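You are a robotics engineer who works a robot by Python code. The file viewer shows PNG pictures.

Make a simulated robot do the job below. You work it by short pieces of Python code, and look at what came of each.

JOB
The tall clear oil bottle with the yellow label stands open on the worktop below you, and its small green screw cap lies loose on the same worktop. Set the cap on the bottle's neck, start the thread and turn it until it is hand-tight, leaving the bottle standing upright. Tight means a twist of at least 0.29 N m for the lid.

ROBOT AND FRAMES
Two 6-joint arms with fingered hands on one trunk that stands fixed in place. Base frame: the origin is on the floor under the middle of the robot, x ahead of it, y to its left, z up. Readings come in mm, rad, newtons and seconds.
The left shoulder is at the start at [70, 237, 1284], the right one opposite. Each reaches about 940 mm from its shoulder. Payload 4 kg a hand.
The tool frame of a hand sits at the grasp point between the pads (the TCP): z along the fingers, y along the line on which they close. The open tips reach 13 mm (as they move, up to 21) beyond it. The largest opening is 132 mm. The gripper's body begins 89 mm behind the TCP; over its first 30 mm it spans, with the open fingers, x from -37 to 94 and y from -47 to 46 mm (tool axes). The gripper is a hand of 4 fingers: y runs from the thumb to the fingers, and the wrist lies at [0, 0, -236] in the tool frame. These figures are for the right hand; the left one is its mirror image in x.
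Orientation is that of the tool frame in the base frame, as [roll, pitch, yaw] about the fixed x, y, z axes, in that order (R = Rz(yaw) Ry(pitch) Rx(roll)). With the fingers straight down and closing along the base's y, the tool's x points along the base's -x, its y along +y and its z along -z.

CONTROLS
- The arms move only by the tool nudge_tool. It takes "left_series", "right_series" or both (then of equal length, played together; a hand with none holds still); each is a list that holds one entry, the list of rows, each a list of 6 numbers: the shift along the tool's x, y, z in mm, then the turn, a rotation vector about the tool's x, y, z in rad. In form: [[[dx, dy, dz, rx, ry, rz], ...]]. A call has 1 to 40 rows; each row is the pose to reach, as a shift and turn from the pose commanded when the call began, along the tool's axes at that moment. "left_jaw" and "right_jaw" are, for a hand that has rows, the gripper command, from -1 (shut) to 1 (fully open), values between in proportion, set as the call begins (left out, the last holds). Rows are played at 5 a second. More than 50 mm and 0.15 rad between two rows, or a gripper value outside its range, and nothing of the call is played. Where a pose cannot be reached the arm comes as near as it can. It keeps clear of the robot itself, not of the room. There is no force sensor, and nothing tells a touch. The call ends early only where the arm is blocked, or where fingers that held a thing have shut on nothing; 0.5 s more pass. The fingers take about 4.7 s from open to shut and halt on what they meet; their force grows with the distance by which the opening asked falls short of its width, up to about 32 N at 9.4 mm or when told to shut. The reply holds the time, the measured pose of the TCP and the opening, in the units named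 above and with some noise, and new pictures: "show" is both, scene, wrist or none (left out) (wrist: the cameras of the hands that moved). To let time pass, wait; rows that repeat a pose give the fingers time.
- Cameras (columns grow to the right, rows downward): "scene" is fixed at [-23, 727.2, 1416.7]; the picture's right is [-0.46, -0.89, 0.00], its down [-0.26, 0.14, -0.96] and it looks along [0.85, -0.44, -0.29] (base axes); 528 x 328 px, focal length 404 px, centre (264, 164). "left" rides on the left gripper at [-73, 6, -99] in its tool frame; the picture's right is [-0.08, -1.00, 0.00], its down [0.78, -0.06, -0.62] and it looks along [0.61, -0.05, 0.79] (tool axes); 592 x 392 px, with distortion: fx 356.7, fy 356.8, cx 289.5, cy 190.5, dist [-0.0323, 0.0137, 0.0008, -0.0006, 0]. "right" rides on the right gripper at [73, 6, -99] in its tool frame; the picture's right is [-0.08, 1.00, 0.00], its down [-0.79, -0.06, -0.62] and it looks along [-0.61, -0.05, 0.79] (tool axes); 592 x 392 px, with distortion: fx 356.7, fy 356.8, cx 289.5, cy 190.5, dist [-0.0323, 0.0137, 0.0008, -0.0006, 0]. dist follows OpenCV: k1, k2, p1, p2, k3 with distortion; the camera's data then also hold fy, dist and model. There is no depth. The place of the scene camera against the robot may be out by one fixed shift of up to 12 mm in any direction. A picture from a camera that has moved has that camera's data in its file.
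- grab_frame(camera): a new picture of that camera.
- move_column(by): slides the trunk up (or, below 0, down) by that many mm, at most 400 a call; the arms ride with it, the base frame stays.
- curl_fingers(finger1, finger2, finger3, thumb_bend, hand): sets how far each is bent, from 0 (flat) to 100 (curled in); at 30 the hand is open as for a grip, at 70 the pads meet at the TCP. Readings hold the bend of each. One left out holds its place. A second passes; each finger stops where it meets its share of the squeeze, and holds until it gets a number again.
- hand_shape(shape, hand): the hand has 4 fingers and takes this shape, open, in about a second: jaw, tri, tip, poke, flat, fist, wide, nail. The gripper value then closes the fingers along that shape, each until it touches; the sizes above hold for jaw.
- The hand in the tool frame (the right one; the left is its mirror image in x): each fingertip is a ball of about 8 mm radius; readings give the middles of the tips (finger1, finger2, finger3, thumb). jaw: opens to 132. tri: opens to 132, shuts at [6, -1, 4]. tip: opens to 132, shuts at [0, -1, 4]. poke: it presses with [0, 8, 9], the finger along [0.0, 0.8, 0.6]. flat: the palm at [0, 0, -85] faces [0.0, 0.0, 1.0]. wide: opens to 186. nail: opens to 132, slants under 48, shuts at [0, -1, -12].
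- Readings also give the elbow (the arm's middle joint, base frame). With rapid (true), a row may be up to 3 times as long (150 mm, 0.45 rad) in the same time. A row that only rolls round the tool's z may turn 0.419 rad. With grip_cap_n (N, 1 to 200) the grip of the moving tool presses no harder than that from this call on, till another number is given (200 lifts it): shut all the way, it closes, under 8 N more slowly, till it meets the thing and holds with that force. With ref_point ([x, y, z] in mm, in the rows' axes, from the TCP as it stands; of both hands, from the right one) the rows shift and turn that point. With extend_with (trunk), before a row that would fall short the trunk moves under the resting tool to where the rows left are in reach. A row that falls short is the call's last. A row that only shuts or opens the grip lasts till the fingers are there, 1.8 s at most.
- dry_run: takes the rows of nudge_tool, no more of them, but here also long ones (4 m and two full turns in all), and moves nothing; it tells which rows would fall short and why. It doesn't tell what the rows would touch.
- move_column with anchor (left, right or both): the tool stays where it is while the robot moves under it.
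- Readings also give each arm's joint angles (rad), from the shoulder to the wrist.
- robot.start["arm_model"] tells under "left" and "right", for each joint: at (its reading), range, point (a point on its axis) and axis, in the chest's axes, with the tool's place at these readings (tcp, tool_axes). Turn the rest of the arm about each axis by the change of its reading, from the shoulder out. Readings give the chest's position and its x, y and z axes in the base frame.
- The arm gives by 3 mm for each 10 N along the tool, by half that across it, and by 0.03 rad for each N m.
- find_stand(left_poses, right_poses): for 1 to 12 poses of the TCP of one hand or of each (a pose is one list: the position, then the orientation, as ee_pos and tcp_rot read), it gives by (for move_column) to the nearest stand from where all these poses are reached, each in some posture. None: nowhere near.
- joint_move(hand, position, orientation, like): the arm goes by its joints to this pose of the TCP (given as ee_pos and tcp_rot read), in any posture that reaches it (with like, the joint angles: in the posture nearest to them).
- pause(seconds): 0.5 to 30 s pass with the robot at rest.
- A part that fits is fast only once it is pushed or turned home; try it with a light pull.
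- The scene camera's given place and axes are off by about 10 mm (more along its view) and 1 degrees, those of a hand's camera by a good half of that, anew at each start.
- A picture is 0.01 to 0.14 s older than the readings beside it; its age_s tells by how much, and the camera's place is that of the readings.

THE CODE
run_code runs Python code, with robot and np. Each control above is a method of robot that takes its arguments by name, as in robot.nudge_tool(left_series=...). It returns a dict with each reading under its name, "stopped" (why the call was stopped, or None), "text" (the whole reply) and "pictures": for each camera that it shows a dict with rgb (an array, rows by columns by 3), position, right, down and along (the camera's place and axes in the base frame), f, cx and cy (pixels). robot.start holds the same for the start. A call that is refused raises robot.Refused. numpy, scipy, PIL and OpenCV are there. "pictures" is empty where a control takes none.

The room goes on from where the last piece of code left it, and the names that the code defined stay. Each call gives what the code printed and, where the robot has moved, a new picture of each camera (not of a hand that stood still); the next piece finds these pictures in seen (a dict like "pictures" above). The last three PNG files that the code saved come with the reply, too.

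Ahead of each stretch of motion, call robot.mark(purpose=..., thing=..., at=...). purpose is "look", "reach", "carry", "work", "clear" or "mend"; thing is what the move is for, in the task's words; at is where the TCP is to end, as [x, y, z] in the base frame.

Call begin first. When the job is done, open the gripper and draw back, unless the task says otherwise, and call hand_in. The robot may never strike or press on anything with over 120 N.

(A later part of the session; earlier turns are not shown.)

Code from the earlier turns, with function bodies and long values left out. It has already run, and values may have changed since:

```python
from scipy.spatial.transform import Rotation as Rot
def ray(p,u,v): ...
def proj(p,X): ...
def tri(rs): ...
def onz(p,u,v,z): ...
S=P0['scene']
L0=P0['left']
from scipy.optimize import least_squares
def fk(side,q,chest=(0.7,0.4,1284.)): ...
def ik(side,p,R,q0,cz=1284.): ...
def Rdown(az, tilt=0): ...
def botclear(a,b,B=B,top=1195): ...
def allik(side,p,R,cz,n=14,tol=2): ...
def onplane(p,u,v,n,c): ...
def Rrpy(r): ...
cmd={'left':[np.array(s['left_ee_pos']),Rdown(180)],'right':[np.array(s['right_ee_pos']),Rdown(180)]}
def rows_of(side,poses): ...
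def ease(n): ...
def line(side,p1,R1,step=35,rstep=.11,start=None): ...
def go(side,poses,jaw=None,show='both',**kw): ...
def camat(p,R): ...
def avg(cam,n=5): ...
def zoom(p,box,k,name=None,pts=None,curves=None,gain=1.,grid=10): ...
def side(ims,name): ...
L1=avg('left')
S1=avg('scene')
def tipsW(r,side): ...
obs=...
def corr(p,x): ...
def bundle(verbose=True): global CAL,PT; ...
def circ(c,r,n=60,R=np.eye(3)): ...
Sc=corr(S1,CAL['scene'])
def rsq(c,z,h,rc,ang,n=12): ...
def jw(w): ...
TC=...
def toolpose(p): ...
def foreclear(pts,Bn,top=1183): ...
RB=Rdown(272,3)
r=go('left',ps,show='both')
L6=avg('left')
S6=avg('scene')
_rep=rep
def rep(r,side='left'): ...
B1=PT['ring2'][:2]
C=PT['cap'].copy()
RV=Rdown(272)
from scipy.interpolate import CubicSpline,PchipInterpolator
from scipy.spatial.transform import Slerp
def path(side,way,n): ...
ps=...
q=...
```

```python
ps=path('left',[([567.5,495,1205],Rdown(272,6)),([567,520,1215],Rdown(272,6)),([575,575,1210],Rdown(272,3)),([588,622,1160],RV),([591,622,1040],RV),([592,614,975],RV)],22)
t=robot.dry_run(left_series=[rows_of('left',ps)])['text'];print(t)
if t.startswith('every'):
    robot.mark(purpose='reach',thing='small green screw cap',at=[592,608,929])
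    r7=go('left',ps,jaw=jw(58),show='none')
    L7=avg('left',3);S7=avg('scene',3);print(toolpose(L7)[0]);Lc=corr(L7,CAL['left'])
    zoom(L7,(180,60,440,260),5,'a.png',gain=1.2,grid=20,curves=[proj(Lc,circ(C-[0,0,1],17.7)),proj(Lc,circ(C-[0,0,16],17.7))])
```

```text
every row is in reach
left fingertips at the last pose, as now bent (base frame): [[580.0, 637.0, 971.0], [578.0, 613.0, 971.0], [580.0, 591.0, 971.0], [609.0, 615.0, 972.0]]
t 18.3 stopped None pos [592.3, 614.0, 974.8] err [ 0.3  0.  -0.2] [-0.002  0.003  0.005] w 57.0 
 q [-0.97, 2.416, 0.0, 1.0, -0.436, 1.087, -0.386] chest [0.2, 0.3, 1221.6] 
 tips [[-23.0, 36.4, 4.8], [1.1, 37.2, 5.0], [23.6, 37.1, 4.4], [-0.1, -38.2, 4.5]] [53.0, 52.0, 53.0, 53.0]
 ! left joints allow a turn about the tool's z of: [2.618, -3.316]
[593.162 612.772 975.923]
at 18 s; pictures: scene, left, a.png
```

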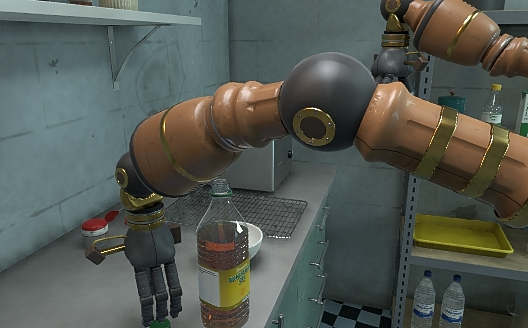

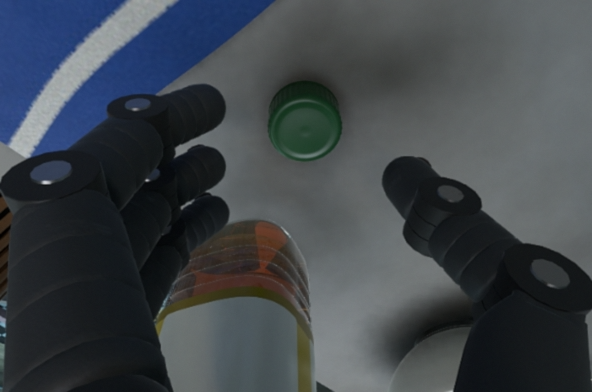

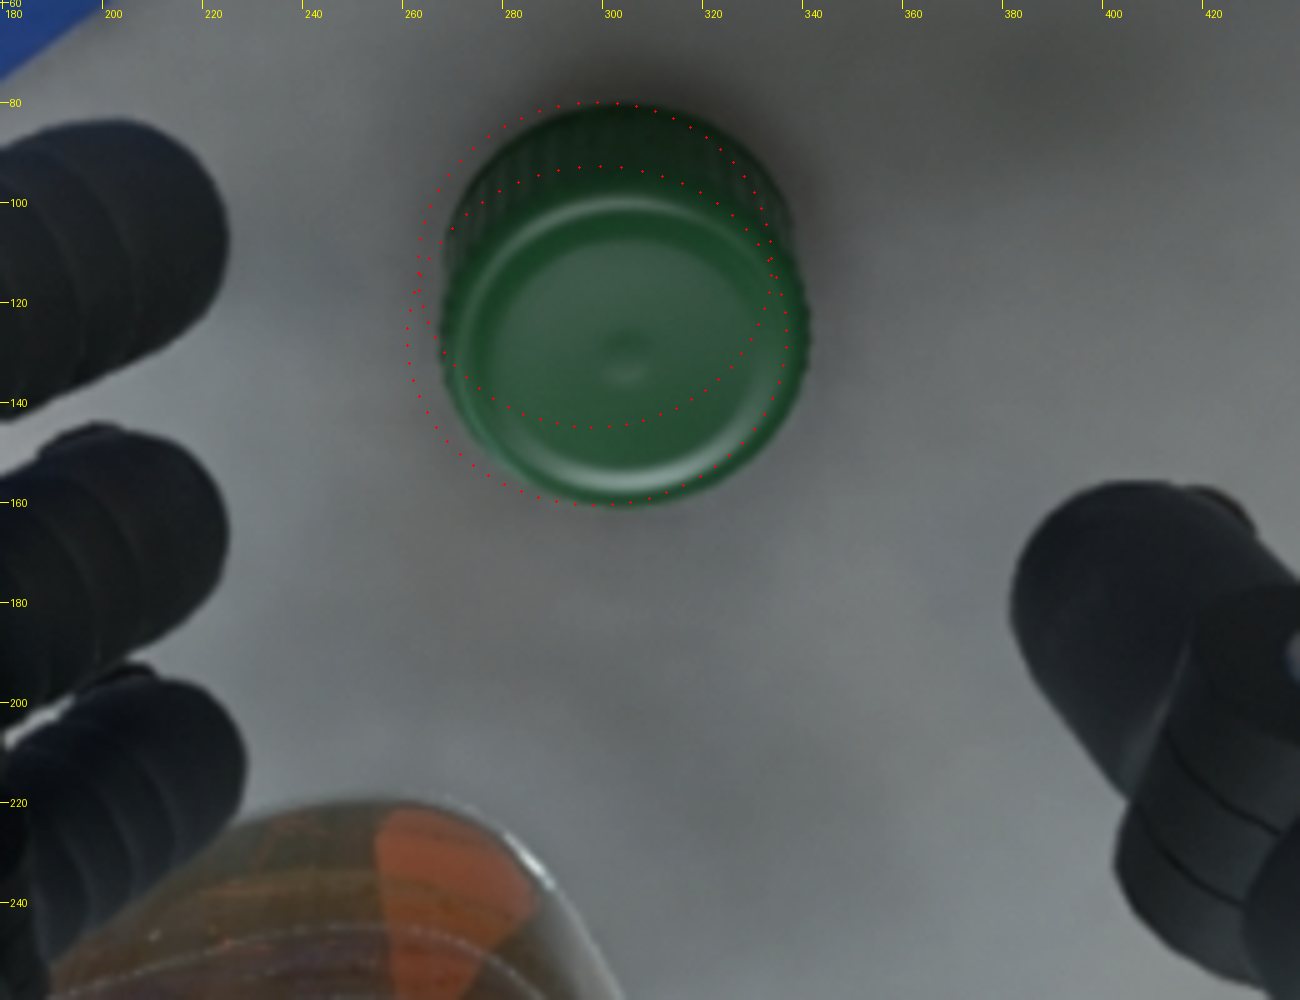

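```python
obs['cap'].append(('left',L7,(304.5,131),2))
obs['cloth']=[('left',L0,(54.5,16),1.5),('left',L1,(211,80),1000)]
del obs['cloth']
bundle(False);C=PT['cap'].copy();print(C,PT['ring2'],CAL['left'])
Lc=corr(L7,CAL['left'])
for zt in (929,931.5,934):
    c=onz(Lc,304.5,131,zt)
    rr=[]
    for uv in ((267,128),(341.5,126)):
        o,d=ray(Lc,*uv);n=np.cross(d,[0,0,1]);n/=np.linalg.norm(n);rr.append(abs((c-o)@n))
    zs=np.arange(905,925,.1);zb=zs[np.argmin([abs(np.linalg.norm((onz(Lc,303,80,z)-c)[:2])-np.mean(rr)) for z in zs])]
    c1=onz(corr(L1,CAL['left']),312.4,51,zt);r1_=[]
    for uv in ((298.3,50),(326.4,50)):
        o,d=ray(corr(L1,CAL['left']),*uv);n=np.cross(d,[0,0,1]);n/=np.linalg.norm(n);r1_.append(abs((c1-o)@n))
    print(c,np.round(rr,1),zb,'far view',c1,np.round(r1_,1),'scene',onz(corr(S,CAL['scene']),159.5,323.5,zt))
Sc=corr(S,CAL['scene'])
side([zoom(L7,(140,190,330,390),4,gain=1.6,grid=20,curves=[proj(Lc,rsq(PT['ring2'][:2],z,37,20,22)) for z in (917,968)]),zoom(S7,(115,150,260,328),5,gain=1.4,grid=20,pts=proj(Sc,tipsW(r7,'left')),curves=[proj(Sc,circ(PT['ring2'],17.5,30))])],'a.png')
```

```text
[594.033 607.738 930.543] [ 572.004  492.981 1167.042] [-5.338  0.858 -5.299  0.    -0.001  0.003]
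[595.098 606.528 929.   ] [17.8 17.4] 910.0000000000011 far view [593.788 607.325 929.   ] [17.8 17.2] scene [595.748 607.723 929.   ]
[594.837 607.884 931.5  ] [17.5 17.1] 912.8000000000018 far view [593.551 608.036 931.5  ] [17.7 17.1] scene [592.539 608.318 931.5  ]
[594.576 609.239 934.   ] [17.2 16.8] 915.6000000000024 far view [593.314 608.747 934.   ] [17.6 17. ] scene [589.331 608.913 934.   ]
at 18 s; pictures: a.png
```

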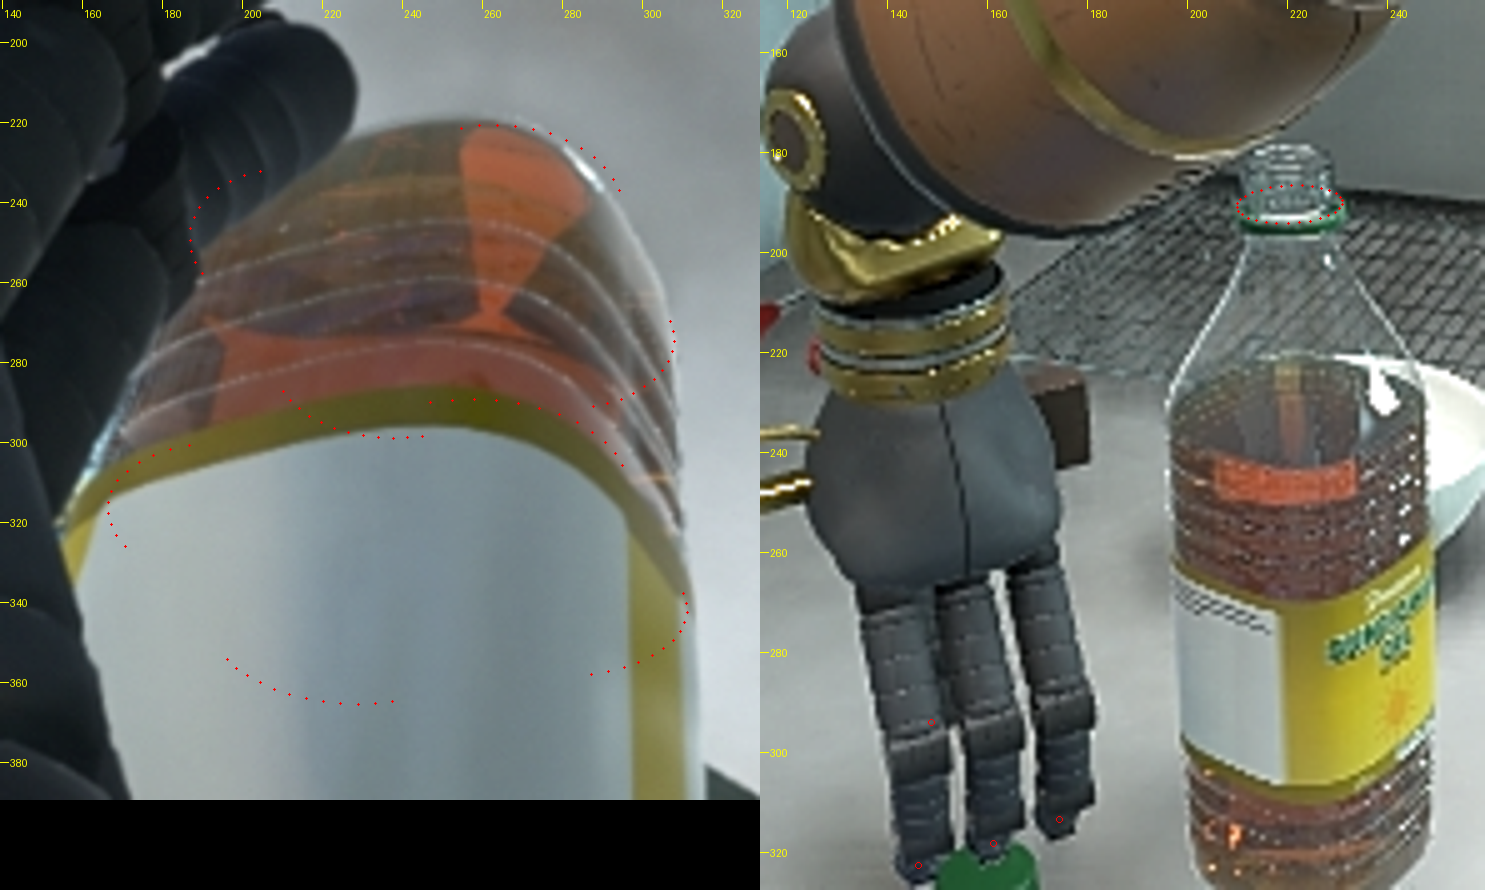

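```python
r=go('left',line('left',[593.8,608.8,925.5],RV,step=10),jaw=jw(46),show='both')
L8=r['pictures']['left'];S8=r['pictures']['scene'];print(toolpose(L8)[0])
TCc=corr(TC,CAL['left'])
side([zoom(L8,(180,80,440,280),4,gain=1.5,grid=20,curves=[proj(TCc,circ([0,0,-3],17.4)),proj(TCc,circ([0,0,14.5],17.4))]),zoom(S8,(115,150,260,328),5,gain=1.4,grid=20,curves=[proj(Sc,circ(PT['ring2'],17.5,30))])],'a.png')
```

```text
t 19.7 stopped None pos [595.0, 610.2, 924.3] err [ 1.2  1.4 -1.2] [-0.002  0.003  0.005] w 45.1 
 q [-1.082, 2.433, 0.0, 0.984, -0.37, 1.005, -0.41] chest [0.2, 0.4, 1221.6] 
 tips [[-22.8, 30.9, 4.6], [0.4, 31.4, 4.9], [23.1, 30.4, 5.2], [0.1, -33.0, 4.5]] [56.0, 56.0, 56.0, 57.0]
 ! left joints allow a turn about the tool's z of: [2.618, -3.316]
[595.693 609.48  925.516]
at 20 s; pictures: scene, left, a.png
```

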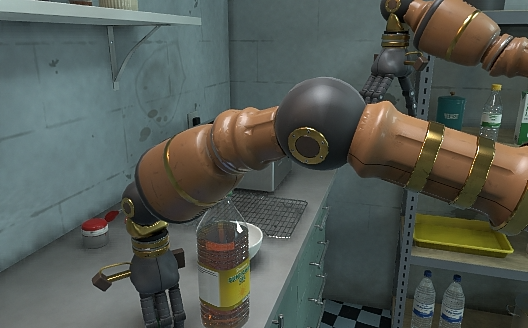

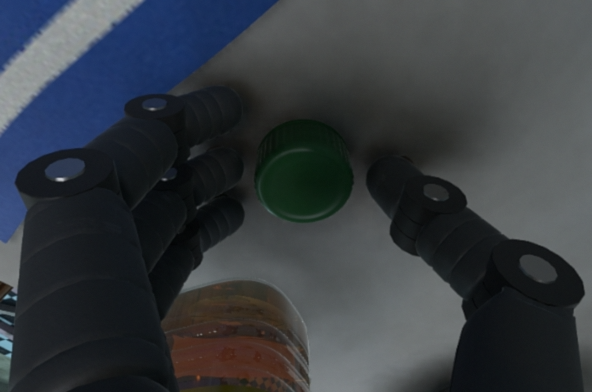

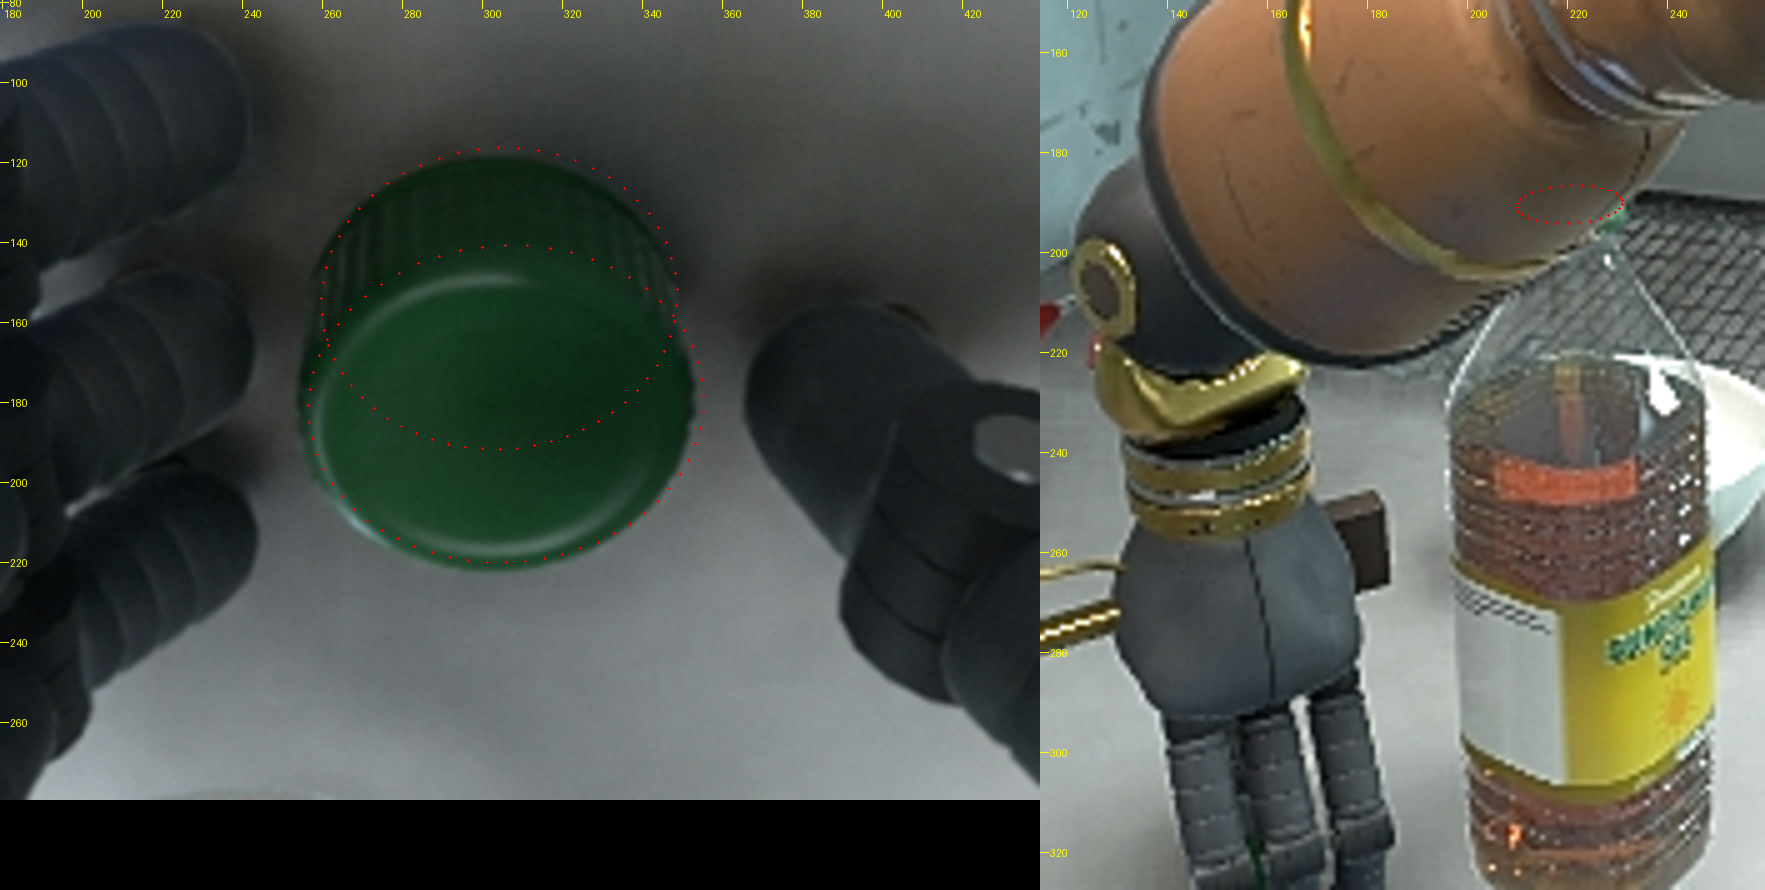

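```python
p=cmd['left'][0]+[-0.4,-0.5,0]
r=go('left',[(p,RV)]*5,jaw=-1,show='wrist')
L9=r['pictures']['left'];print(toolpose(L9)[0])
zoom(L9,(180,80,440,280),5,'a.png',gain=2,grid=20,curves=[proj(TCc,circ([0,0,-3],17.4)),proj(TCc,circ([0,0,14.5],17.4))],pts=proj(TCc,r['left_fingertips']))
```

```text
t 22.7 stopped None pos [595.0, 609.7, 927.2] err [1.6 1.4 1.7] [-0.002  0.002  0.002] w 21.0 
 q [-1.08, 2.433, 0.0, 0.988, -0.372, 1.002, -0.407] chest [0.2, 0.3, 1221.6] 
 tips [[-23.6, 3.6, 3.7], [0.2, 25.3, 5.7], [23.1, 6.8, 5.3], [0.2, -21.9, 1.7]] [72.0, 60.0, 70.0, 61.0]
 ! left joints allow a turn about the tool's z of: [2.618, -3.316]
[595.448 607.349 925.518]
at 23 s; pictures: scene, left, a.png
```

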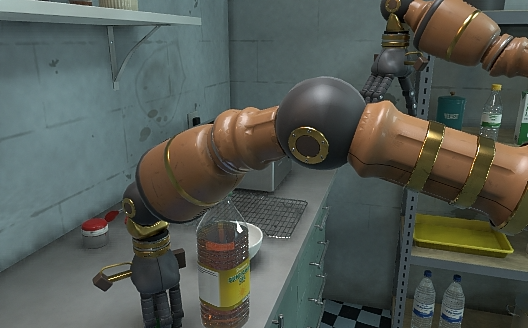

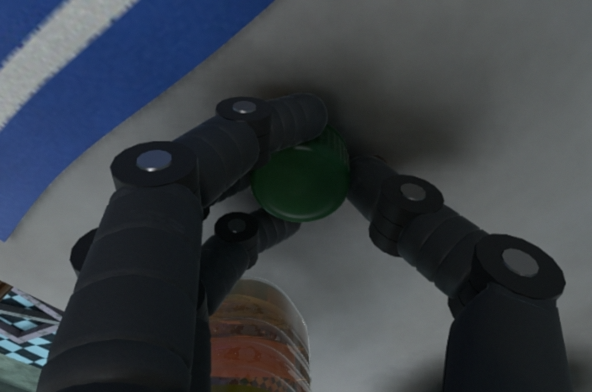

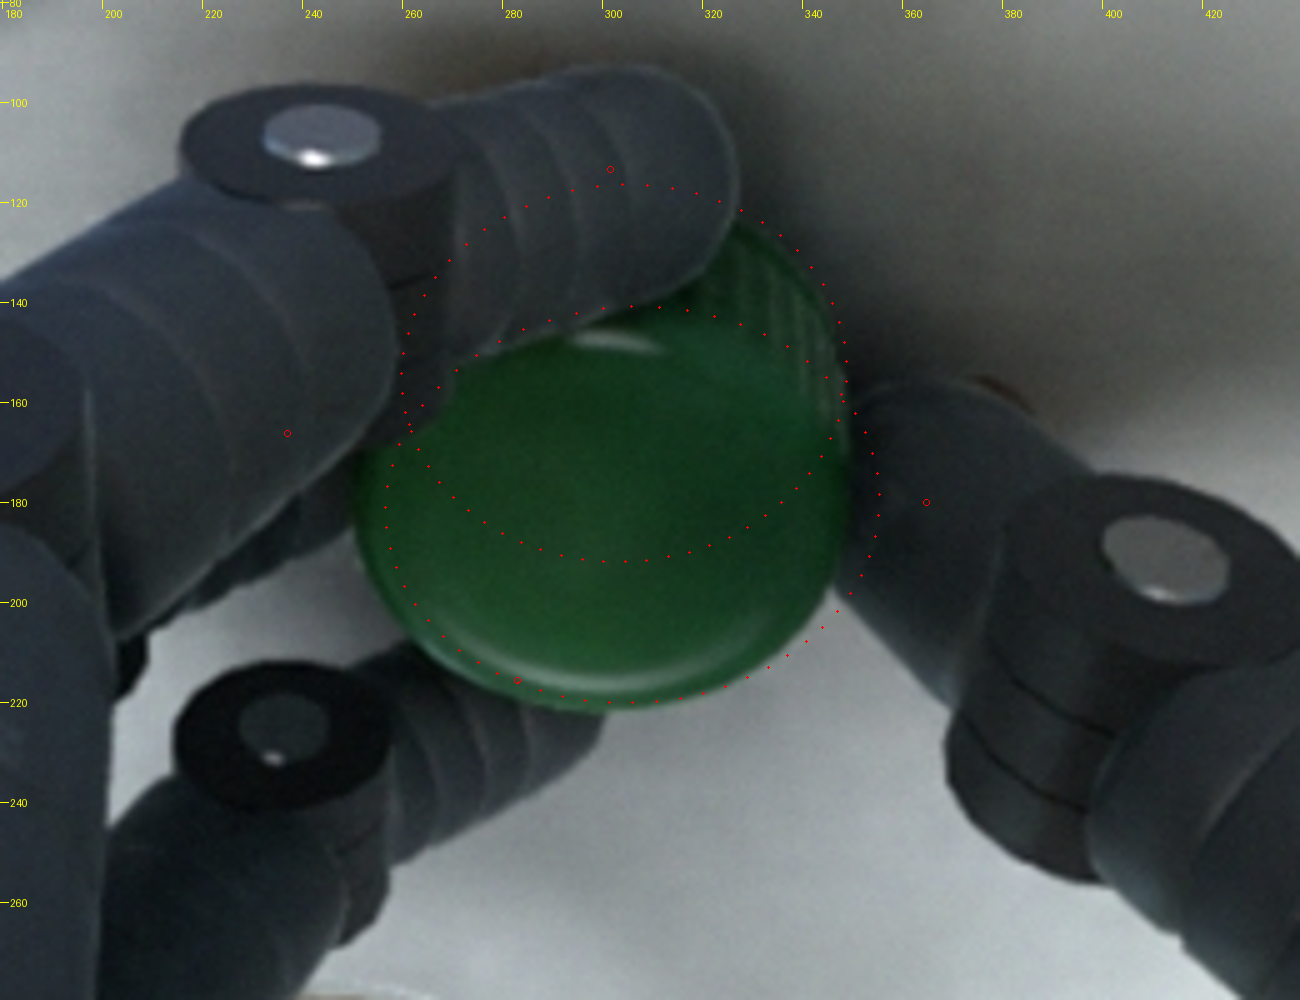

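```python
robot.mark(purpose='carry',thing="small green screw cap to the bottle's neck",at=[570,494,1190])
r=robot.move_column(by=115);cmd['left'][0]=cmd['left'][0]+[0,0,115];rep(r)
r10=go('left',path('left',[([593,608,1140],RV),([584,575,1222],Rdown(276))],8),show='none')
L10=avg('left',3);S10=avg('scene',5);print(toolpose(L10)[0]);Lc=corr(L10,CAL['left'])
side([zoom(L10,(200,80,420,320),4,gain=1.5,grid=20,curves=[proj(TCc,circ([0.3,2,-3],17.4)),proj(TCc,circ([0.3,2,14.5],17.4)),proj(Lc,circ(PT['ring2'],17.5))]),zoom(S10,(195,165,250,220),14,gain=1.4,curves=[proj(Sc,circ(PT['ring2'],17.5,30))])],'a.png')
```

```text
t 24.6 stopped None pos [594.9, 609.1, 1040.3] err [ 1.5  0.8 -0.2] [-0.002  0.002  0.002] w 19.3 
 q [-1.079, 2.433, 0.0, 0.99, -0.374, 1.002, -0.407] chest [0.8, 0.7, 1335.8] 
 tips [[-23.6, 3.6, 3.7], [0.2, 25.3, 5.7], [23.1, 6.8, 5.3], [0.0, -23.1, 2.8]] [72.0, 60.0, 70.0, 61.0]
t 26.7 stopped None pos [583.5, 575.0, 1223.4] err [-0.5 -0.   1.4] [0.004 0.005 0.005] w 19.8 
 q [-0.672, 2.456, 0.0, 1.117, -0.539, 1.271, -0.197] chest [1.0, 0.3, 1336.8] 
 tips [[-23.6, 3.6, 3.7], [0.2, 25.3, 5.7], [23.1, 6.8, 5.3], [0.0, -23.1, 2.8]] [72.0, 60.0, 71.0, 61.0]
 ! left joints allow a turn about the tool's z of: [2.793, -3.142]
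[ 583.816  574.61  1222.74 ]
at 27 s; pictures: scene, right, left, a.png
```

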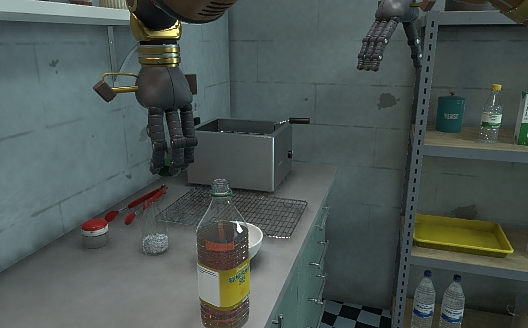

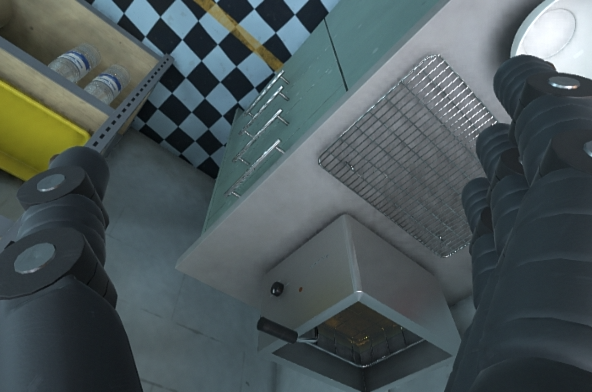

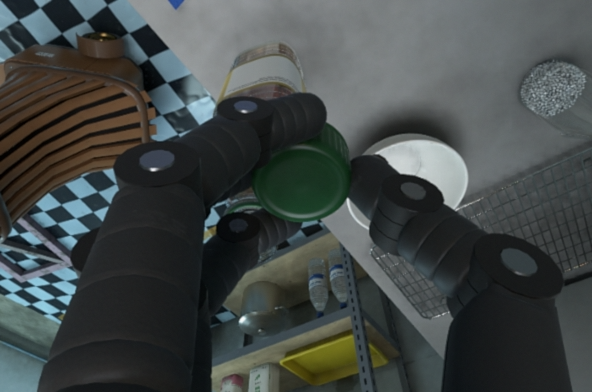

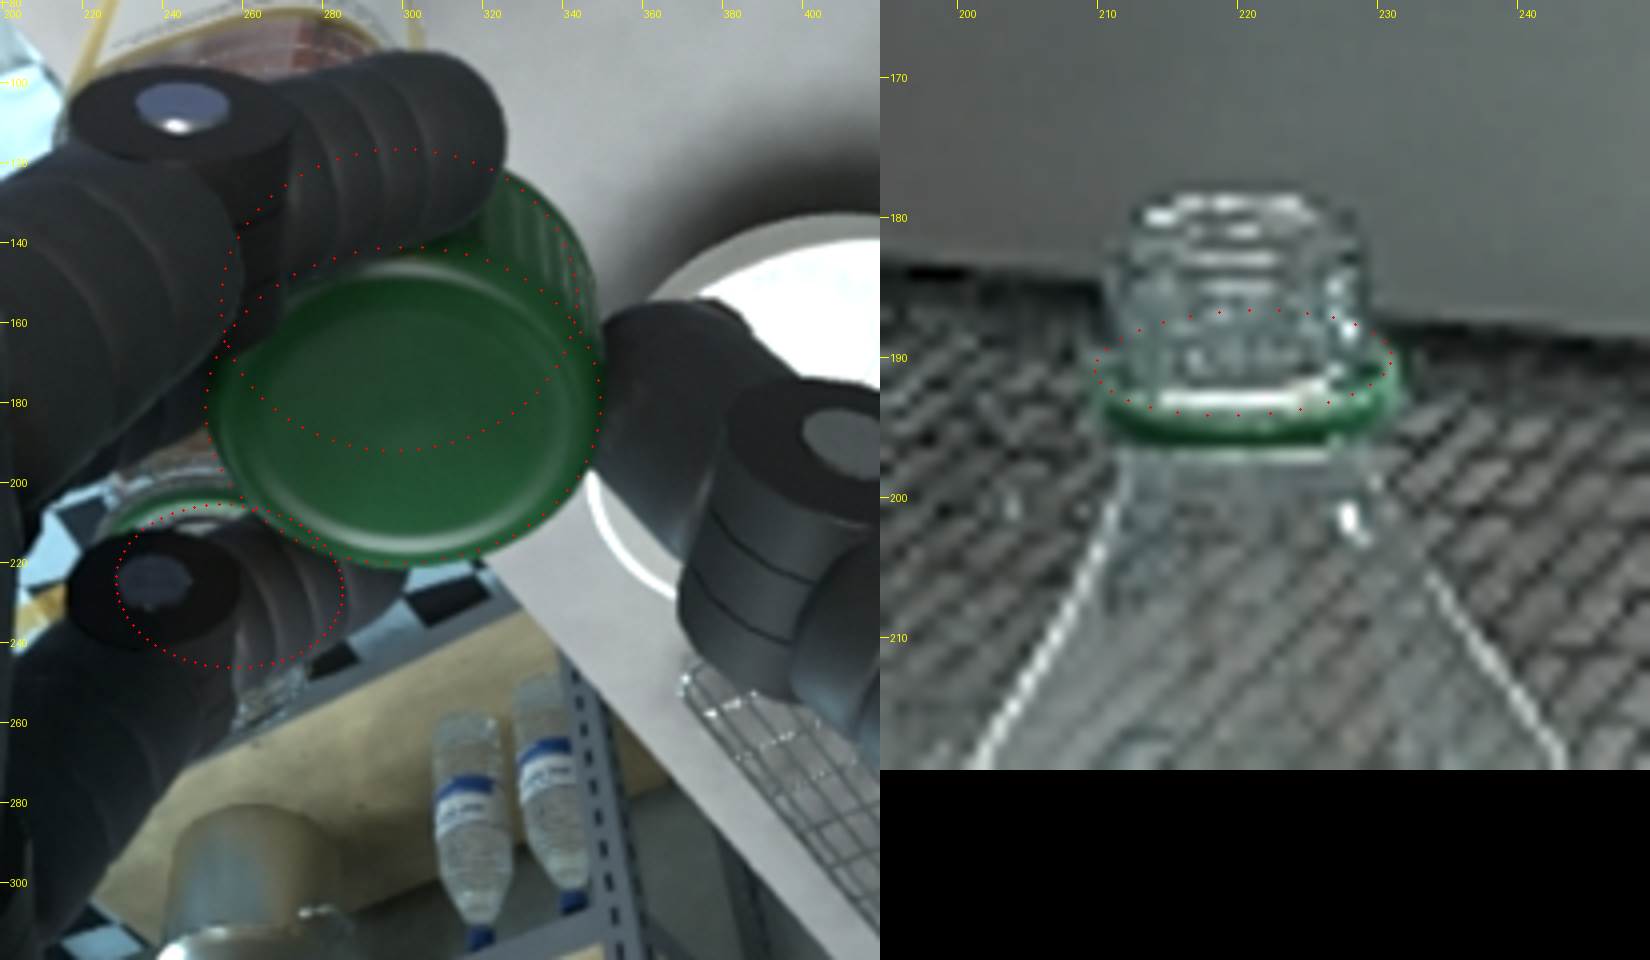

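```python
L10=avg('left',10)
def gam(p,g=.5):
    q=dict(p);q['rgb']=(255*(p['rgb']/255.)**g).astype(np.uint8);return q
side([zoom(gam(L10),(240,105,365,230),7,gain=1.2),zoom(gam(L8),(240,105,365,230),7,gain=1.5)],'a.png')
zoom(gam(S10),(140,135,210,190),14,'b.png',gain=1.2)
```

```text
at 27 s; pictures: a.png, b.png
```

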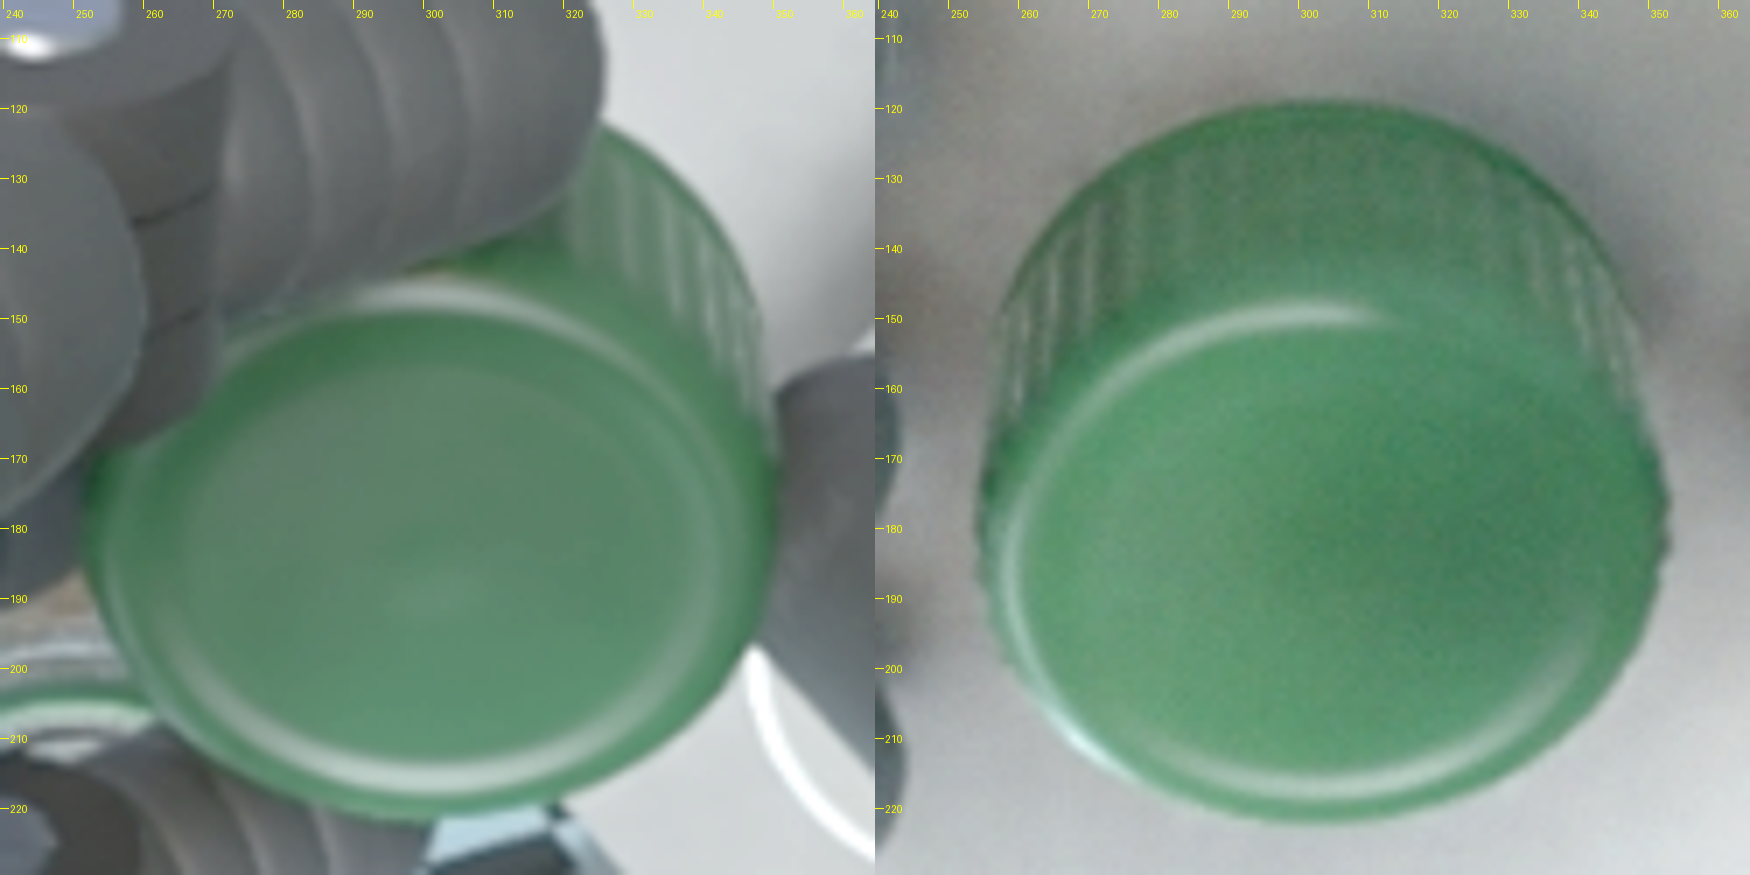

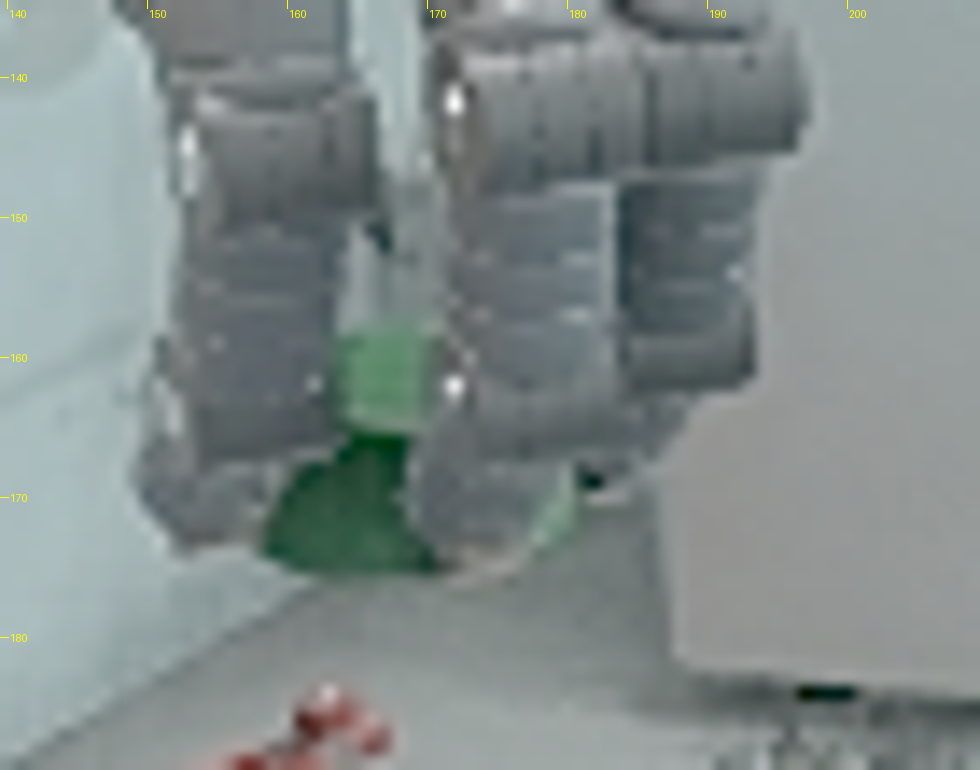

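```python
from scipy.ndimage import map_coordinates,gaussian_filter
def snap(p,uvs,c=(302,172),w=2.5):
    g=gaussian_filter((p['rgb'][...,0]/255.)**.5,.6);o=[]
    for uv in np.array(uvs,float):
        n=uv-c;n/=np.linalg.norm(n);t=np.arange(-w,w+.01,.1);P=uv+t[:,None]*n
        v=map_coordinates(g,[P[:,1],P[:,0]],order=3);o.append(P[np.argmax(np.gradient(v))])
    return np.array(o)
def circdist(cam,uvs,c,r,R):
    cv=proj(cam,circ(c,r,240,R)).astype(np.float32)
    P=proj(cam,circ(c,r,720,R));m=P.mean(0);o=[]
    for uv in uvs:
        i=np.argmin(np.linalg.norm(P-uv,axis=1));t=P[(i+1)%720]-P[i-1];n=np.array([t[1],-t[0]]);n/=np.linalg.norm(n)
        o.append((uv-P[i])@n*np.sign(n@(P[i]-m)))
    return np.array(o)
t8=snap(L8,[(254,182),(255.5,192),(260,202),(272,213.5),(285,219.5),(302,222),(318,220),(332,213.5),(344,203),(351,191),(353,180)])
b8=snap(L8,[(257.5,149),(263,138.5),(272,129),(285,122),(303,118.7),(320,122),(332,129),(341,138),(346,147)])
t10=snap(L10,[(251,182),(253,192),(257,200),(262,207.5),(283,219.5),(303,221.7),(316,219.5),(330,213),(340,204.5),(345.5,197)])
b10=snap(L10,[(326.5,122.7),(331,125.5),(336,129.5),(340,134),(343.5,139),(346,145),(348,151)])
f8=least_squares(lambda x:np.r_[circdist(TCc,t8,x[:3],17.4,np.eye(3)),circdist(TCc,b8,x[:3]+[0,0,x[3]],x[4],np.eye(3))],[0,0,-3,17,17.4],diff_step=1e-3);print(f8.x,f8.fun.std())
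H,RBOT=f8.x[3:]
def capfit(t,b,x0=(0.3,2,-3,0.05,0.01)):
    def f(x):
        R=Rot.from_rotvec([x[3],x[4],0]).as_matrix()
        return np.r_[circdist(TCc,t,x[:3],17.4,R),circdist(TCc,b,x[:3]+R[:,2]*H,RBOT,R)]
    o=least_squares(f,x0);R=Rot.from_rotvec([*o.x[3:],0]).as_matrix()
    print('top',o.x[:3],'tilt deg',np.degrees(o.x[3:]),'bottom',o.x[:3]+R[:,2]*H,'rms',o.fun.std(),np.sqrt(np.diag(np.linalg.inv(o.jac.T@o.jac)))*.4);return o.x,R
cx_,cR=capfit(t10,b10)
# neck: compare green ring in scene before and after
def green(p):
    a=p['rgb'].astype(float);return np.clip((a[...,1]-.5*(a[...,0]+a[...,2]))/(a.sum(-1)+40)-.03,0,None)
for p_,box in ((S1,(184,195,216,213)),(S10,(205,183,237,201))):
    g=green(p_)[box[1]:box[3],box[0]:box[2]];vv,uu=np.mgrid[box[1]:box[3],box[0]:box[2]]
    u,v=(g*uu).sum()/g.sum(),(g*vv).sum()/g.sum();m=np.abs(uu-u)<5;v2=(g*vv*m).sum()/(g*m).sum()
    print(u,v,v2,onz(Sc,u,v,1166),onz(Sc,u,v2,1166))
print(PT['ring'],onz(Sc,220.9,191.3,1166))
for uv in [(228,210),(236,205.5),(248,203.5),(258,204.5)]:print(onz(Lc,*uv,1166))
B1=np.array([569.3,493.6])
side([zoom(L10,(200,20,380,280),4,gain=1.5,grid=20,curves=[proj(TCc,circ(cx_[:3],17.4,R=cR)),proj(TCc,circ(cx_[:3]+cR[:,2]*H,RBOT,R=cR)),proj(Lc,circ([*B1,1166],17.5)),proj(Lc,circ([*B1,1182.5],15))]),zoom(S10,(195,165,250,220),10,gain=1.4,curves=[proj(Sc,circ([*B1,1166],17.5,30))]),zoom(S1,(174,176,229,231),10,gain=1.4,curves=[proj(Sc,circ(PT['ring'],17.5,30))])],'a.png')
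```

```text
[ 1.178  0.774 -2.613 15.745 18.168] 0.3584939879309617
top [-2.786  2.199 -4.303] tilt deg [ 3.932 11.036] bottom [ 0.226  1.126 11.115] rms 0.7516465545681367 [1.029 0.15  0.432 0.018 0.064]
200.40283302052745 206.06823893579386 207.56322923519377 [ 527.032  543.769 1166.   ] [ 521.607  545.663 1166.   ]
221.70886223268576 194.09887613759597 195.41267309883273 [ 557.747  496.621 1166.   ] [ 552.354  498.809 1166.   ]
[ 538.172  541.508 1165.824] [ 570.184  493.019 1166.   ]
[ 553.299  503.067 1166.   ]
[ 557.725  507.449 1166.   ]
[ 564.565  510.227 1166.   ]
[ 570.463  510.473 1166.   ]
at 27 s; pictures: a.png
```

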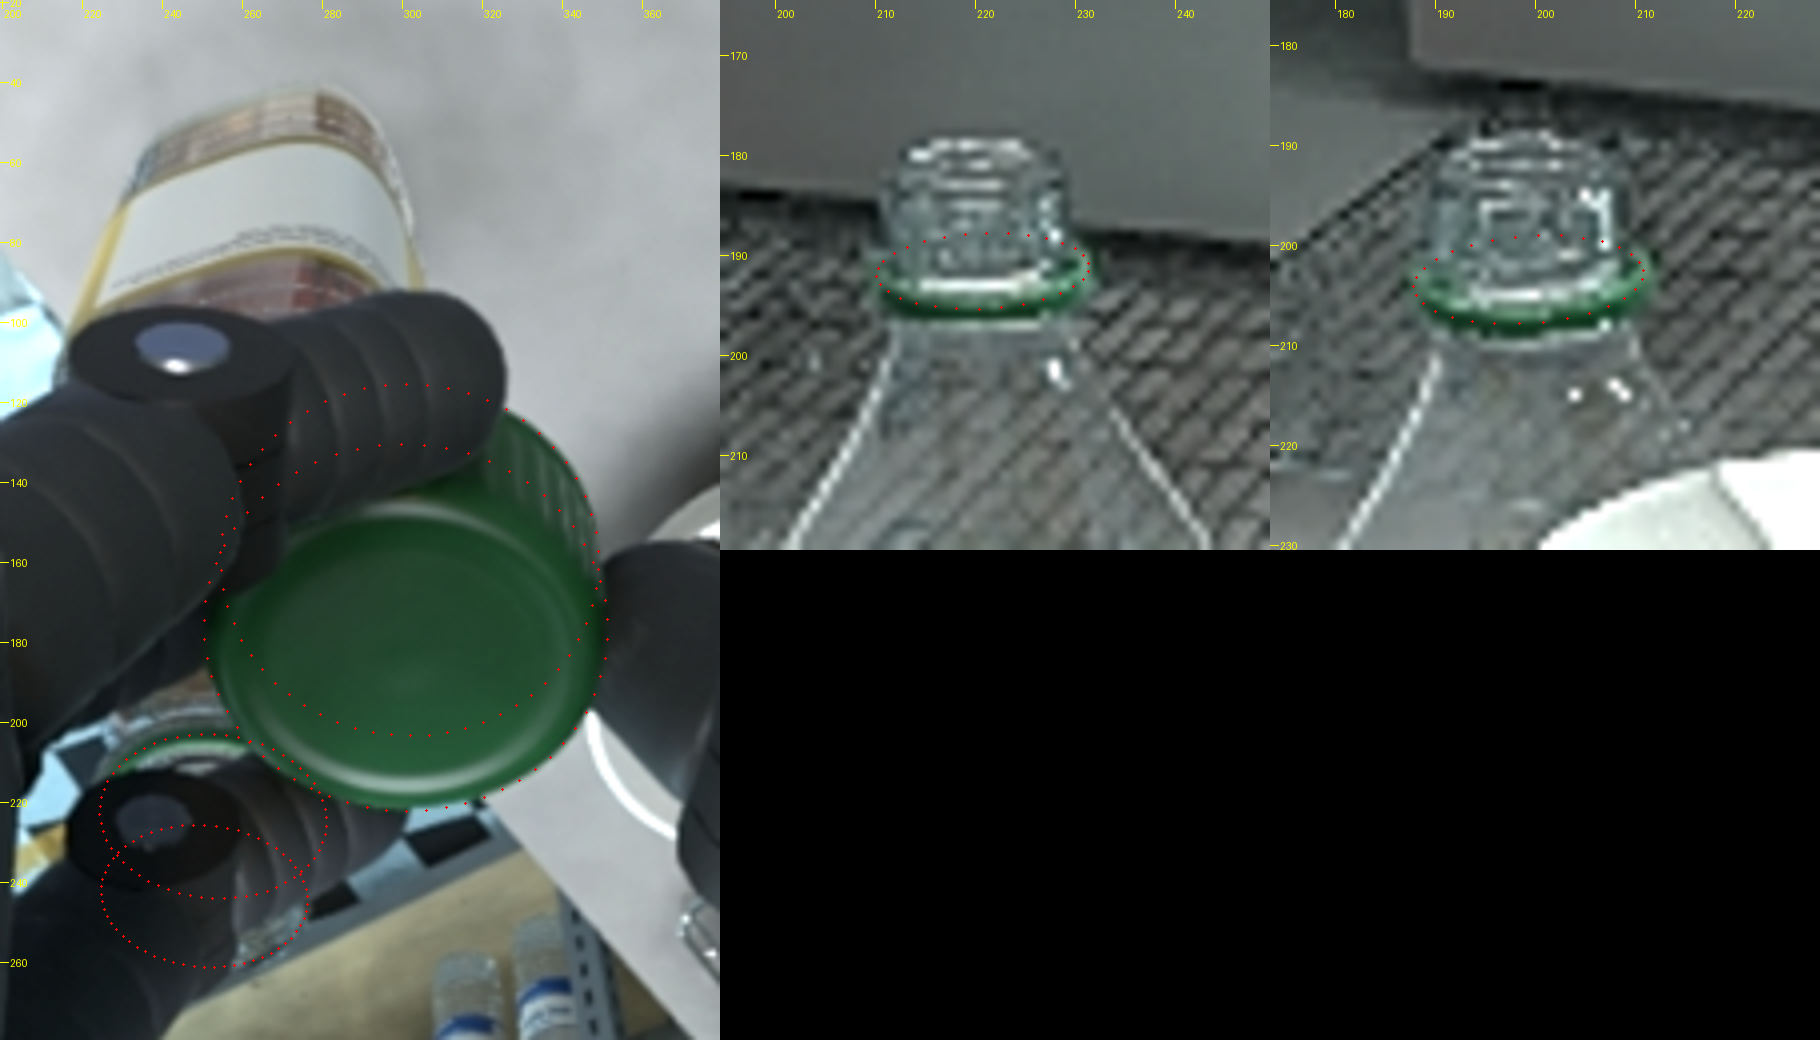

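```python
B1=np.array([568.7,494.])
def snap(p,uvs,c=(302,172),w=2.5):
    a=(p['rgb']/255.)**.5;g=gaussian_filter(a[...,1]-.5*(a[...,0]+a[...,2]),.7);o=[]
    for uv in np.array(uvs,float):
        n=uv-c;n/=np.linalg.norm(n);t=np.arange(-w,w+.01,.1);P=uv+t[:,None]*n;tt=np.array([-n[1],n[0]])
        v=sum(map_coordinates(g,[(P+k*tt)[:,1],(P+k*tt)[:,0]],order=3) for k in(-1,0,1));o.append(P[np.argmin(np.gradient(v))])
    return np.array(o)
t8=snap(L8,[(254,182),(255.5,192),(260,202),(285,219.5),(302,222),(318,220),(332,213.5),(344,203),(351,191),(353,180)])
b8=snap(L8,[(257.5,149),(263,138.5),(272,129),(285,122),(303,118.7),(320,122),(332,129),(341,138),(346,147)])
t10=snap(L10,[(251,178),(251,182),(253,192),(257,200),(270,214),(283,219.5),(294,221.5),(303,221.7),(316,219.5),(330,213),(340,204.5),(345.5,197),(349,188),(350.5,180)])
b10=snap(L10,[(327.5,123.2),(331,125.5),(336,129.5),(340,134),(343.5,139),(346,145),(348,151)])
f8=least_squares(lambda x:np.r_[circdist(TCc,t8,x[:3],17.4,np.eye(3)),circdist(TCc,b8,x[:3]+[0,0,x[3]],x[4],np.eye(3))],[0.5,0.5,-3,17,17.4]);print(f8.x,f8.fun.std())
H,RBOT=f8.x[3:]
cx_,cR=capfit(t10,b10)
for az in (60,80,95):
    q,e,pts=ik('left',np.r_[B1,1215],Rdown(az),[-.5,2.5,0,1.3,-.6,1.2,2.6],1337);print(az,q,e)
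```

```text
[ 1.949  0.731 -1.891 15.643 18.515] 0.3213277743493656
top [-0.468  1.974 -2.822] tilt deg [2.744 5.685] bottom [ 1.081  1.226 12.726] rms 0.25380618777456987 [0.413 0.091 0.234 0.013 0.032]
60 [-0.553  2.52   0.     1.418 -0.575  1.144  2.52 ] 1.034187600652315e-11
80 [-0.554  2.52   0.     1.418 -0.575  1.144  2.869] 1.2076557602644975e-13
95 [-0.601  2.524  0.     1.332 -0.5    1.203  3.002] 17.490448887698943
at 27 s; pictures: none, as the robot has not moved
```

```python
capR=Rot.from_rotvec(np.radians([2.6,3,0])).as_matrix();capB=np.array([0.6,1.2,13.5])
def hand_for(pb,az):
    R=Rdown(az)@capR.T;return np.array(pb,float)-R@capB,R
n=23;p0,Rs=cmd['left'];p1,R1=hand_for([*B1,1203],432)
ps=[]
for t in ease(n):
    ps.append((p0+(p1-p0)*t,Rdown(276+(432-276)*t)@Rot.from_rotvec(-t*Rot.from_matrix(capR).as_rotvec()).as_matrix()))
t=robot.dry_run(left_series=[rows_of('left',ps)])['text'];print(t)
if t.startswith('every'):
    r11=go('left',ps,show='none')
    L11=avg('left',6);S11=avg('scene',8);print(toolpose(L11)[0],p1);Lc=corr(L11,CAL['left'])
    side([zoom(gam(L11,.7),(230,50,380,240),5,gain=1.2,grid=20,curves=[proj(Lc,circ([*B1,1166],17.5)),proj(Lc,circ([*B1,1182.5],15))]),zoom(gam(S11,.7),(190,140,250,205),15,gain=1.3,curves=[proj(Sc,circ([*B1,1166],17.5,30)),proj(Sc,circ([*B1,1203],17.8,30))])],'a.png')
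```

```text
every row is in reach
left fingertips at the last pose, as now bent (base frame): [[563.0, 472.0, 1214.0], [591.0, 487.0, 1213.0], [581.0, 515.0, 1211.0], [546.0, 502.0, 1213.0]]
t 31.7 stopped None pos [567.9, 494.6, 1218.7] err [ 0.9 -0.1  2.3] [-0.003  0.001 -0.003] w 19.8 
 q [-0.529, 2.473, 0.0, 1.415, -0.545, 1.143, 2.693] chest [1.2, 0.4, 1336.8] 
 tips [[-23.0, 3.5, 5.1], [-0.3, 24.4, 3.3], [23.0, 6.1, 4.8], [0.0, -23.1, 2.8]] [72.0, 60.0, 71.0, 61.0]
 ! left joints allow a turn about the tool's z of: [5.585, -0.175]
[ 568.105  494.699 1218.212] [ 567.01   494.66  1216.445]
at 32 s; pictures: scene, left, a.png
```

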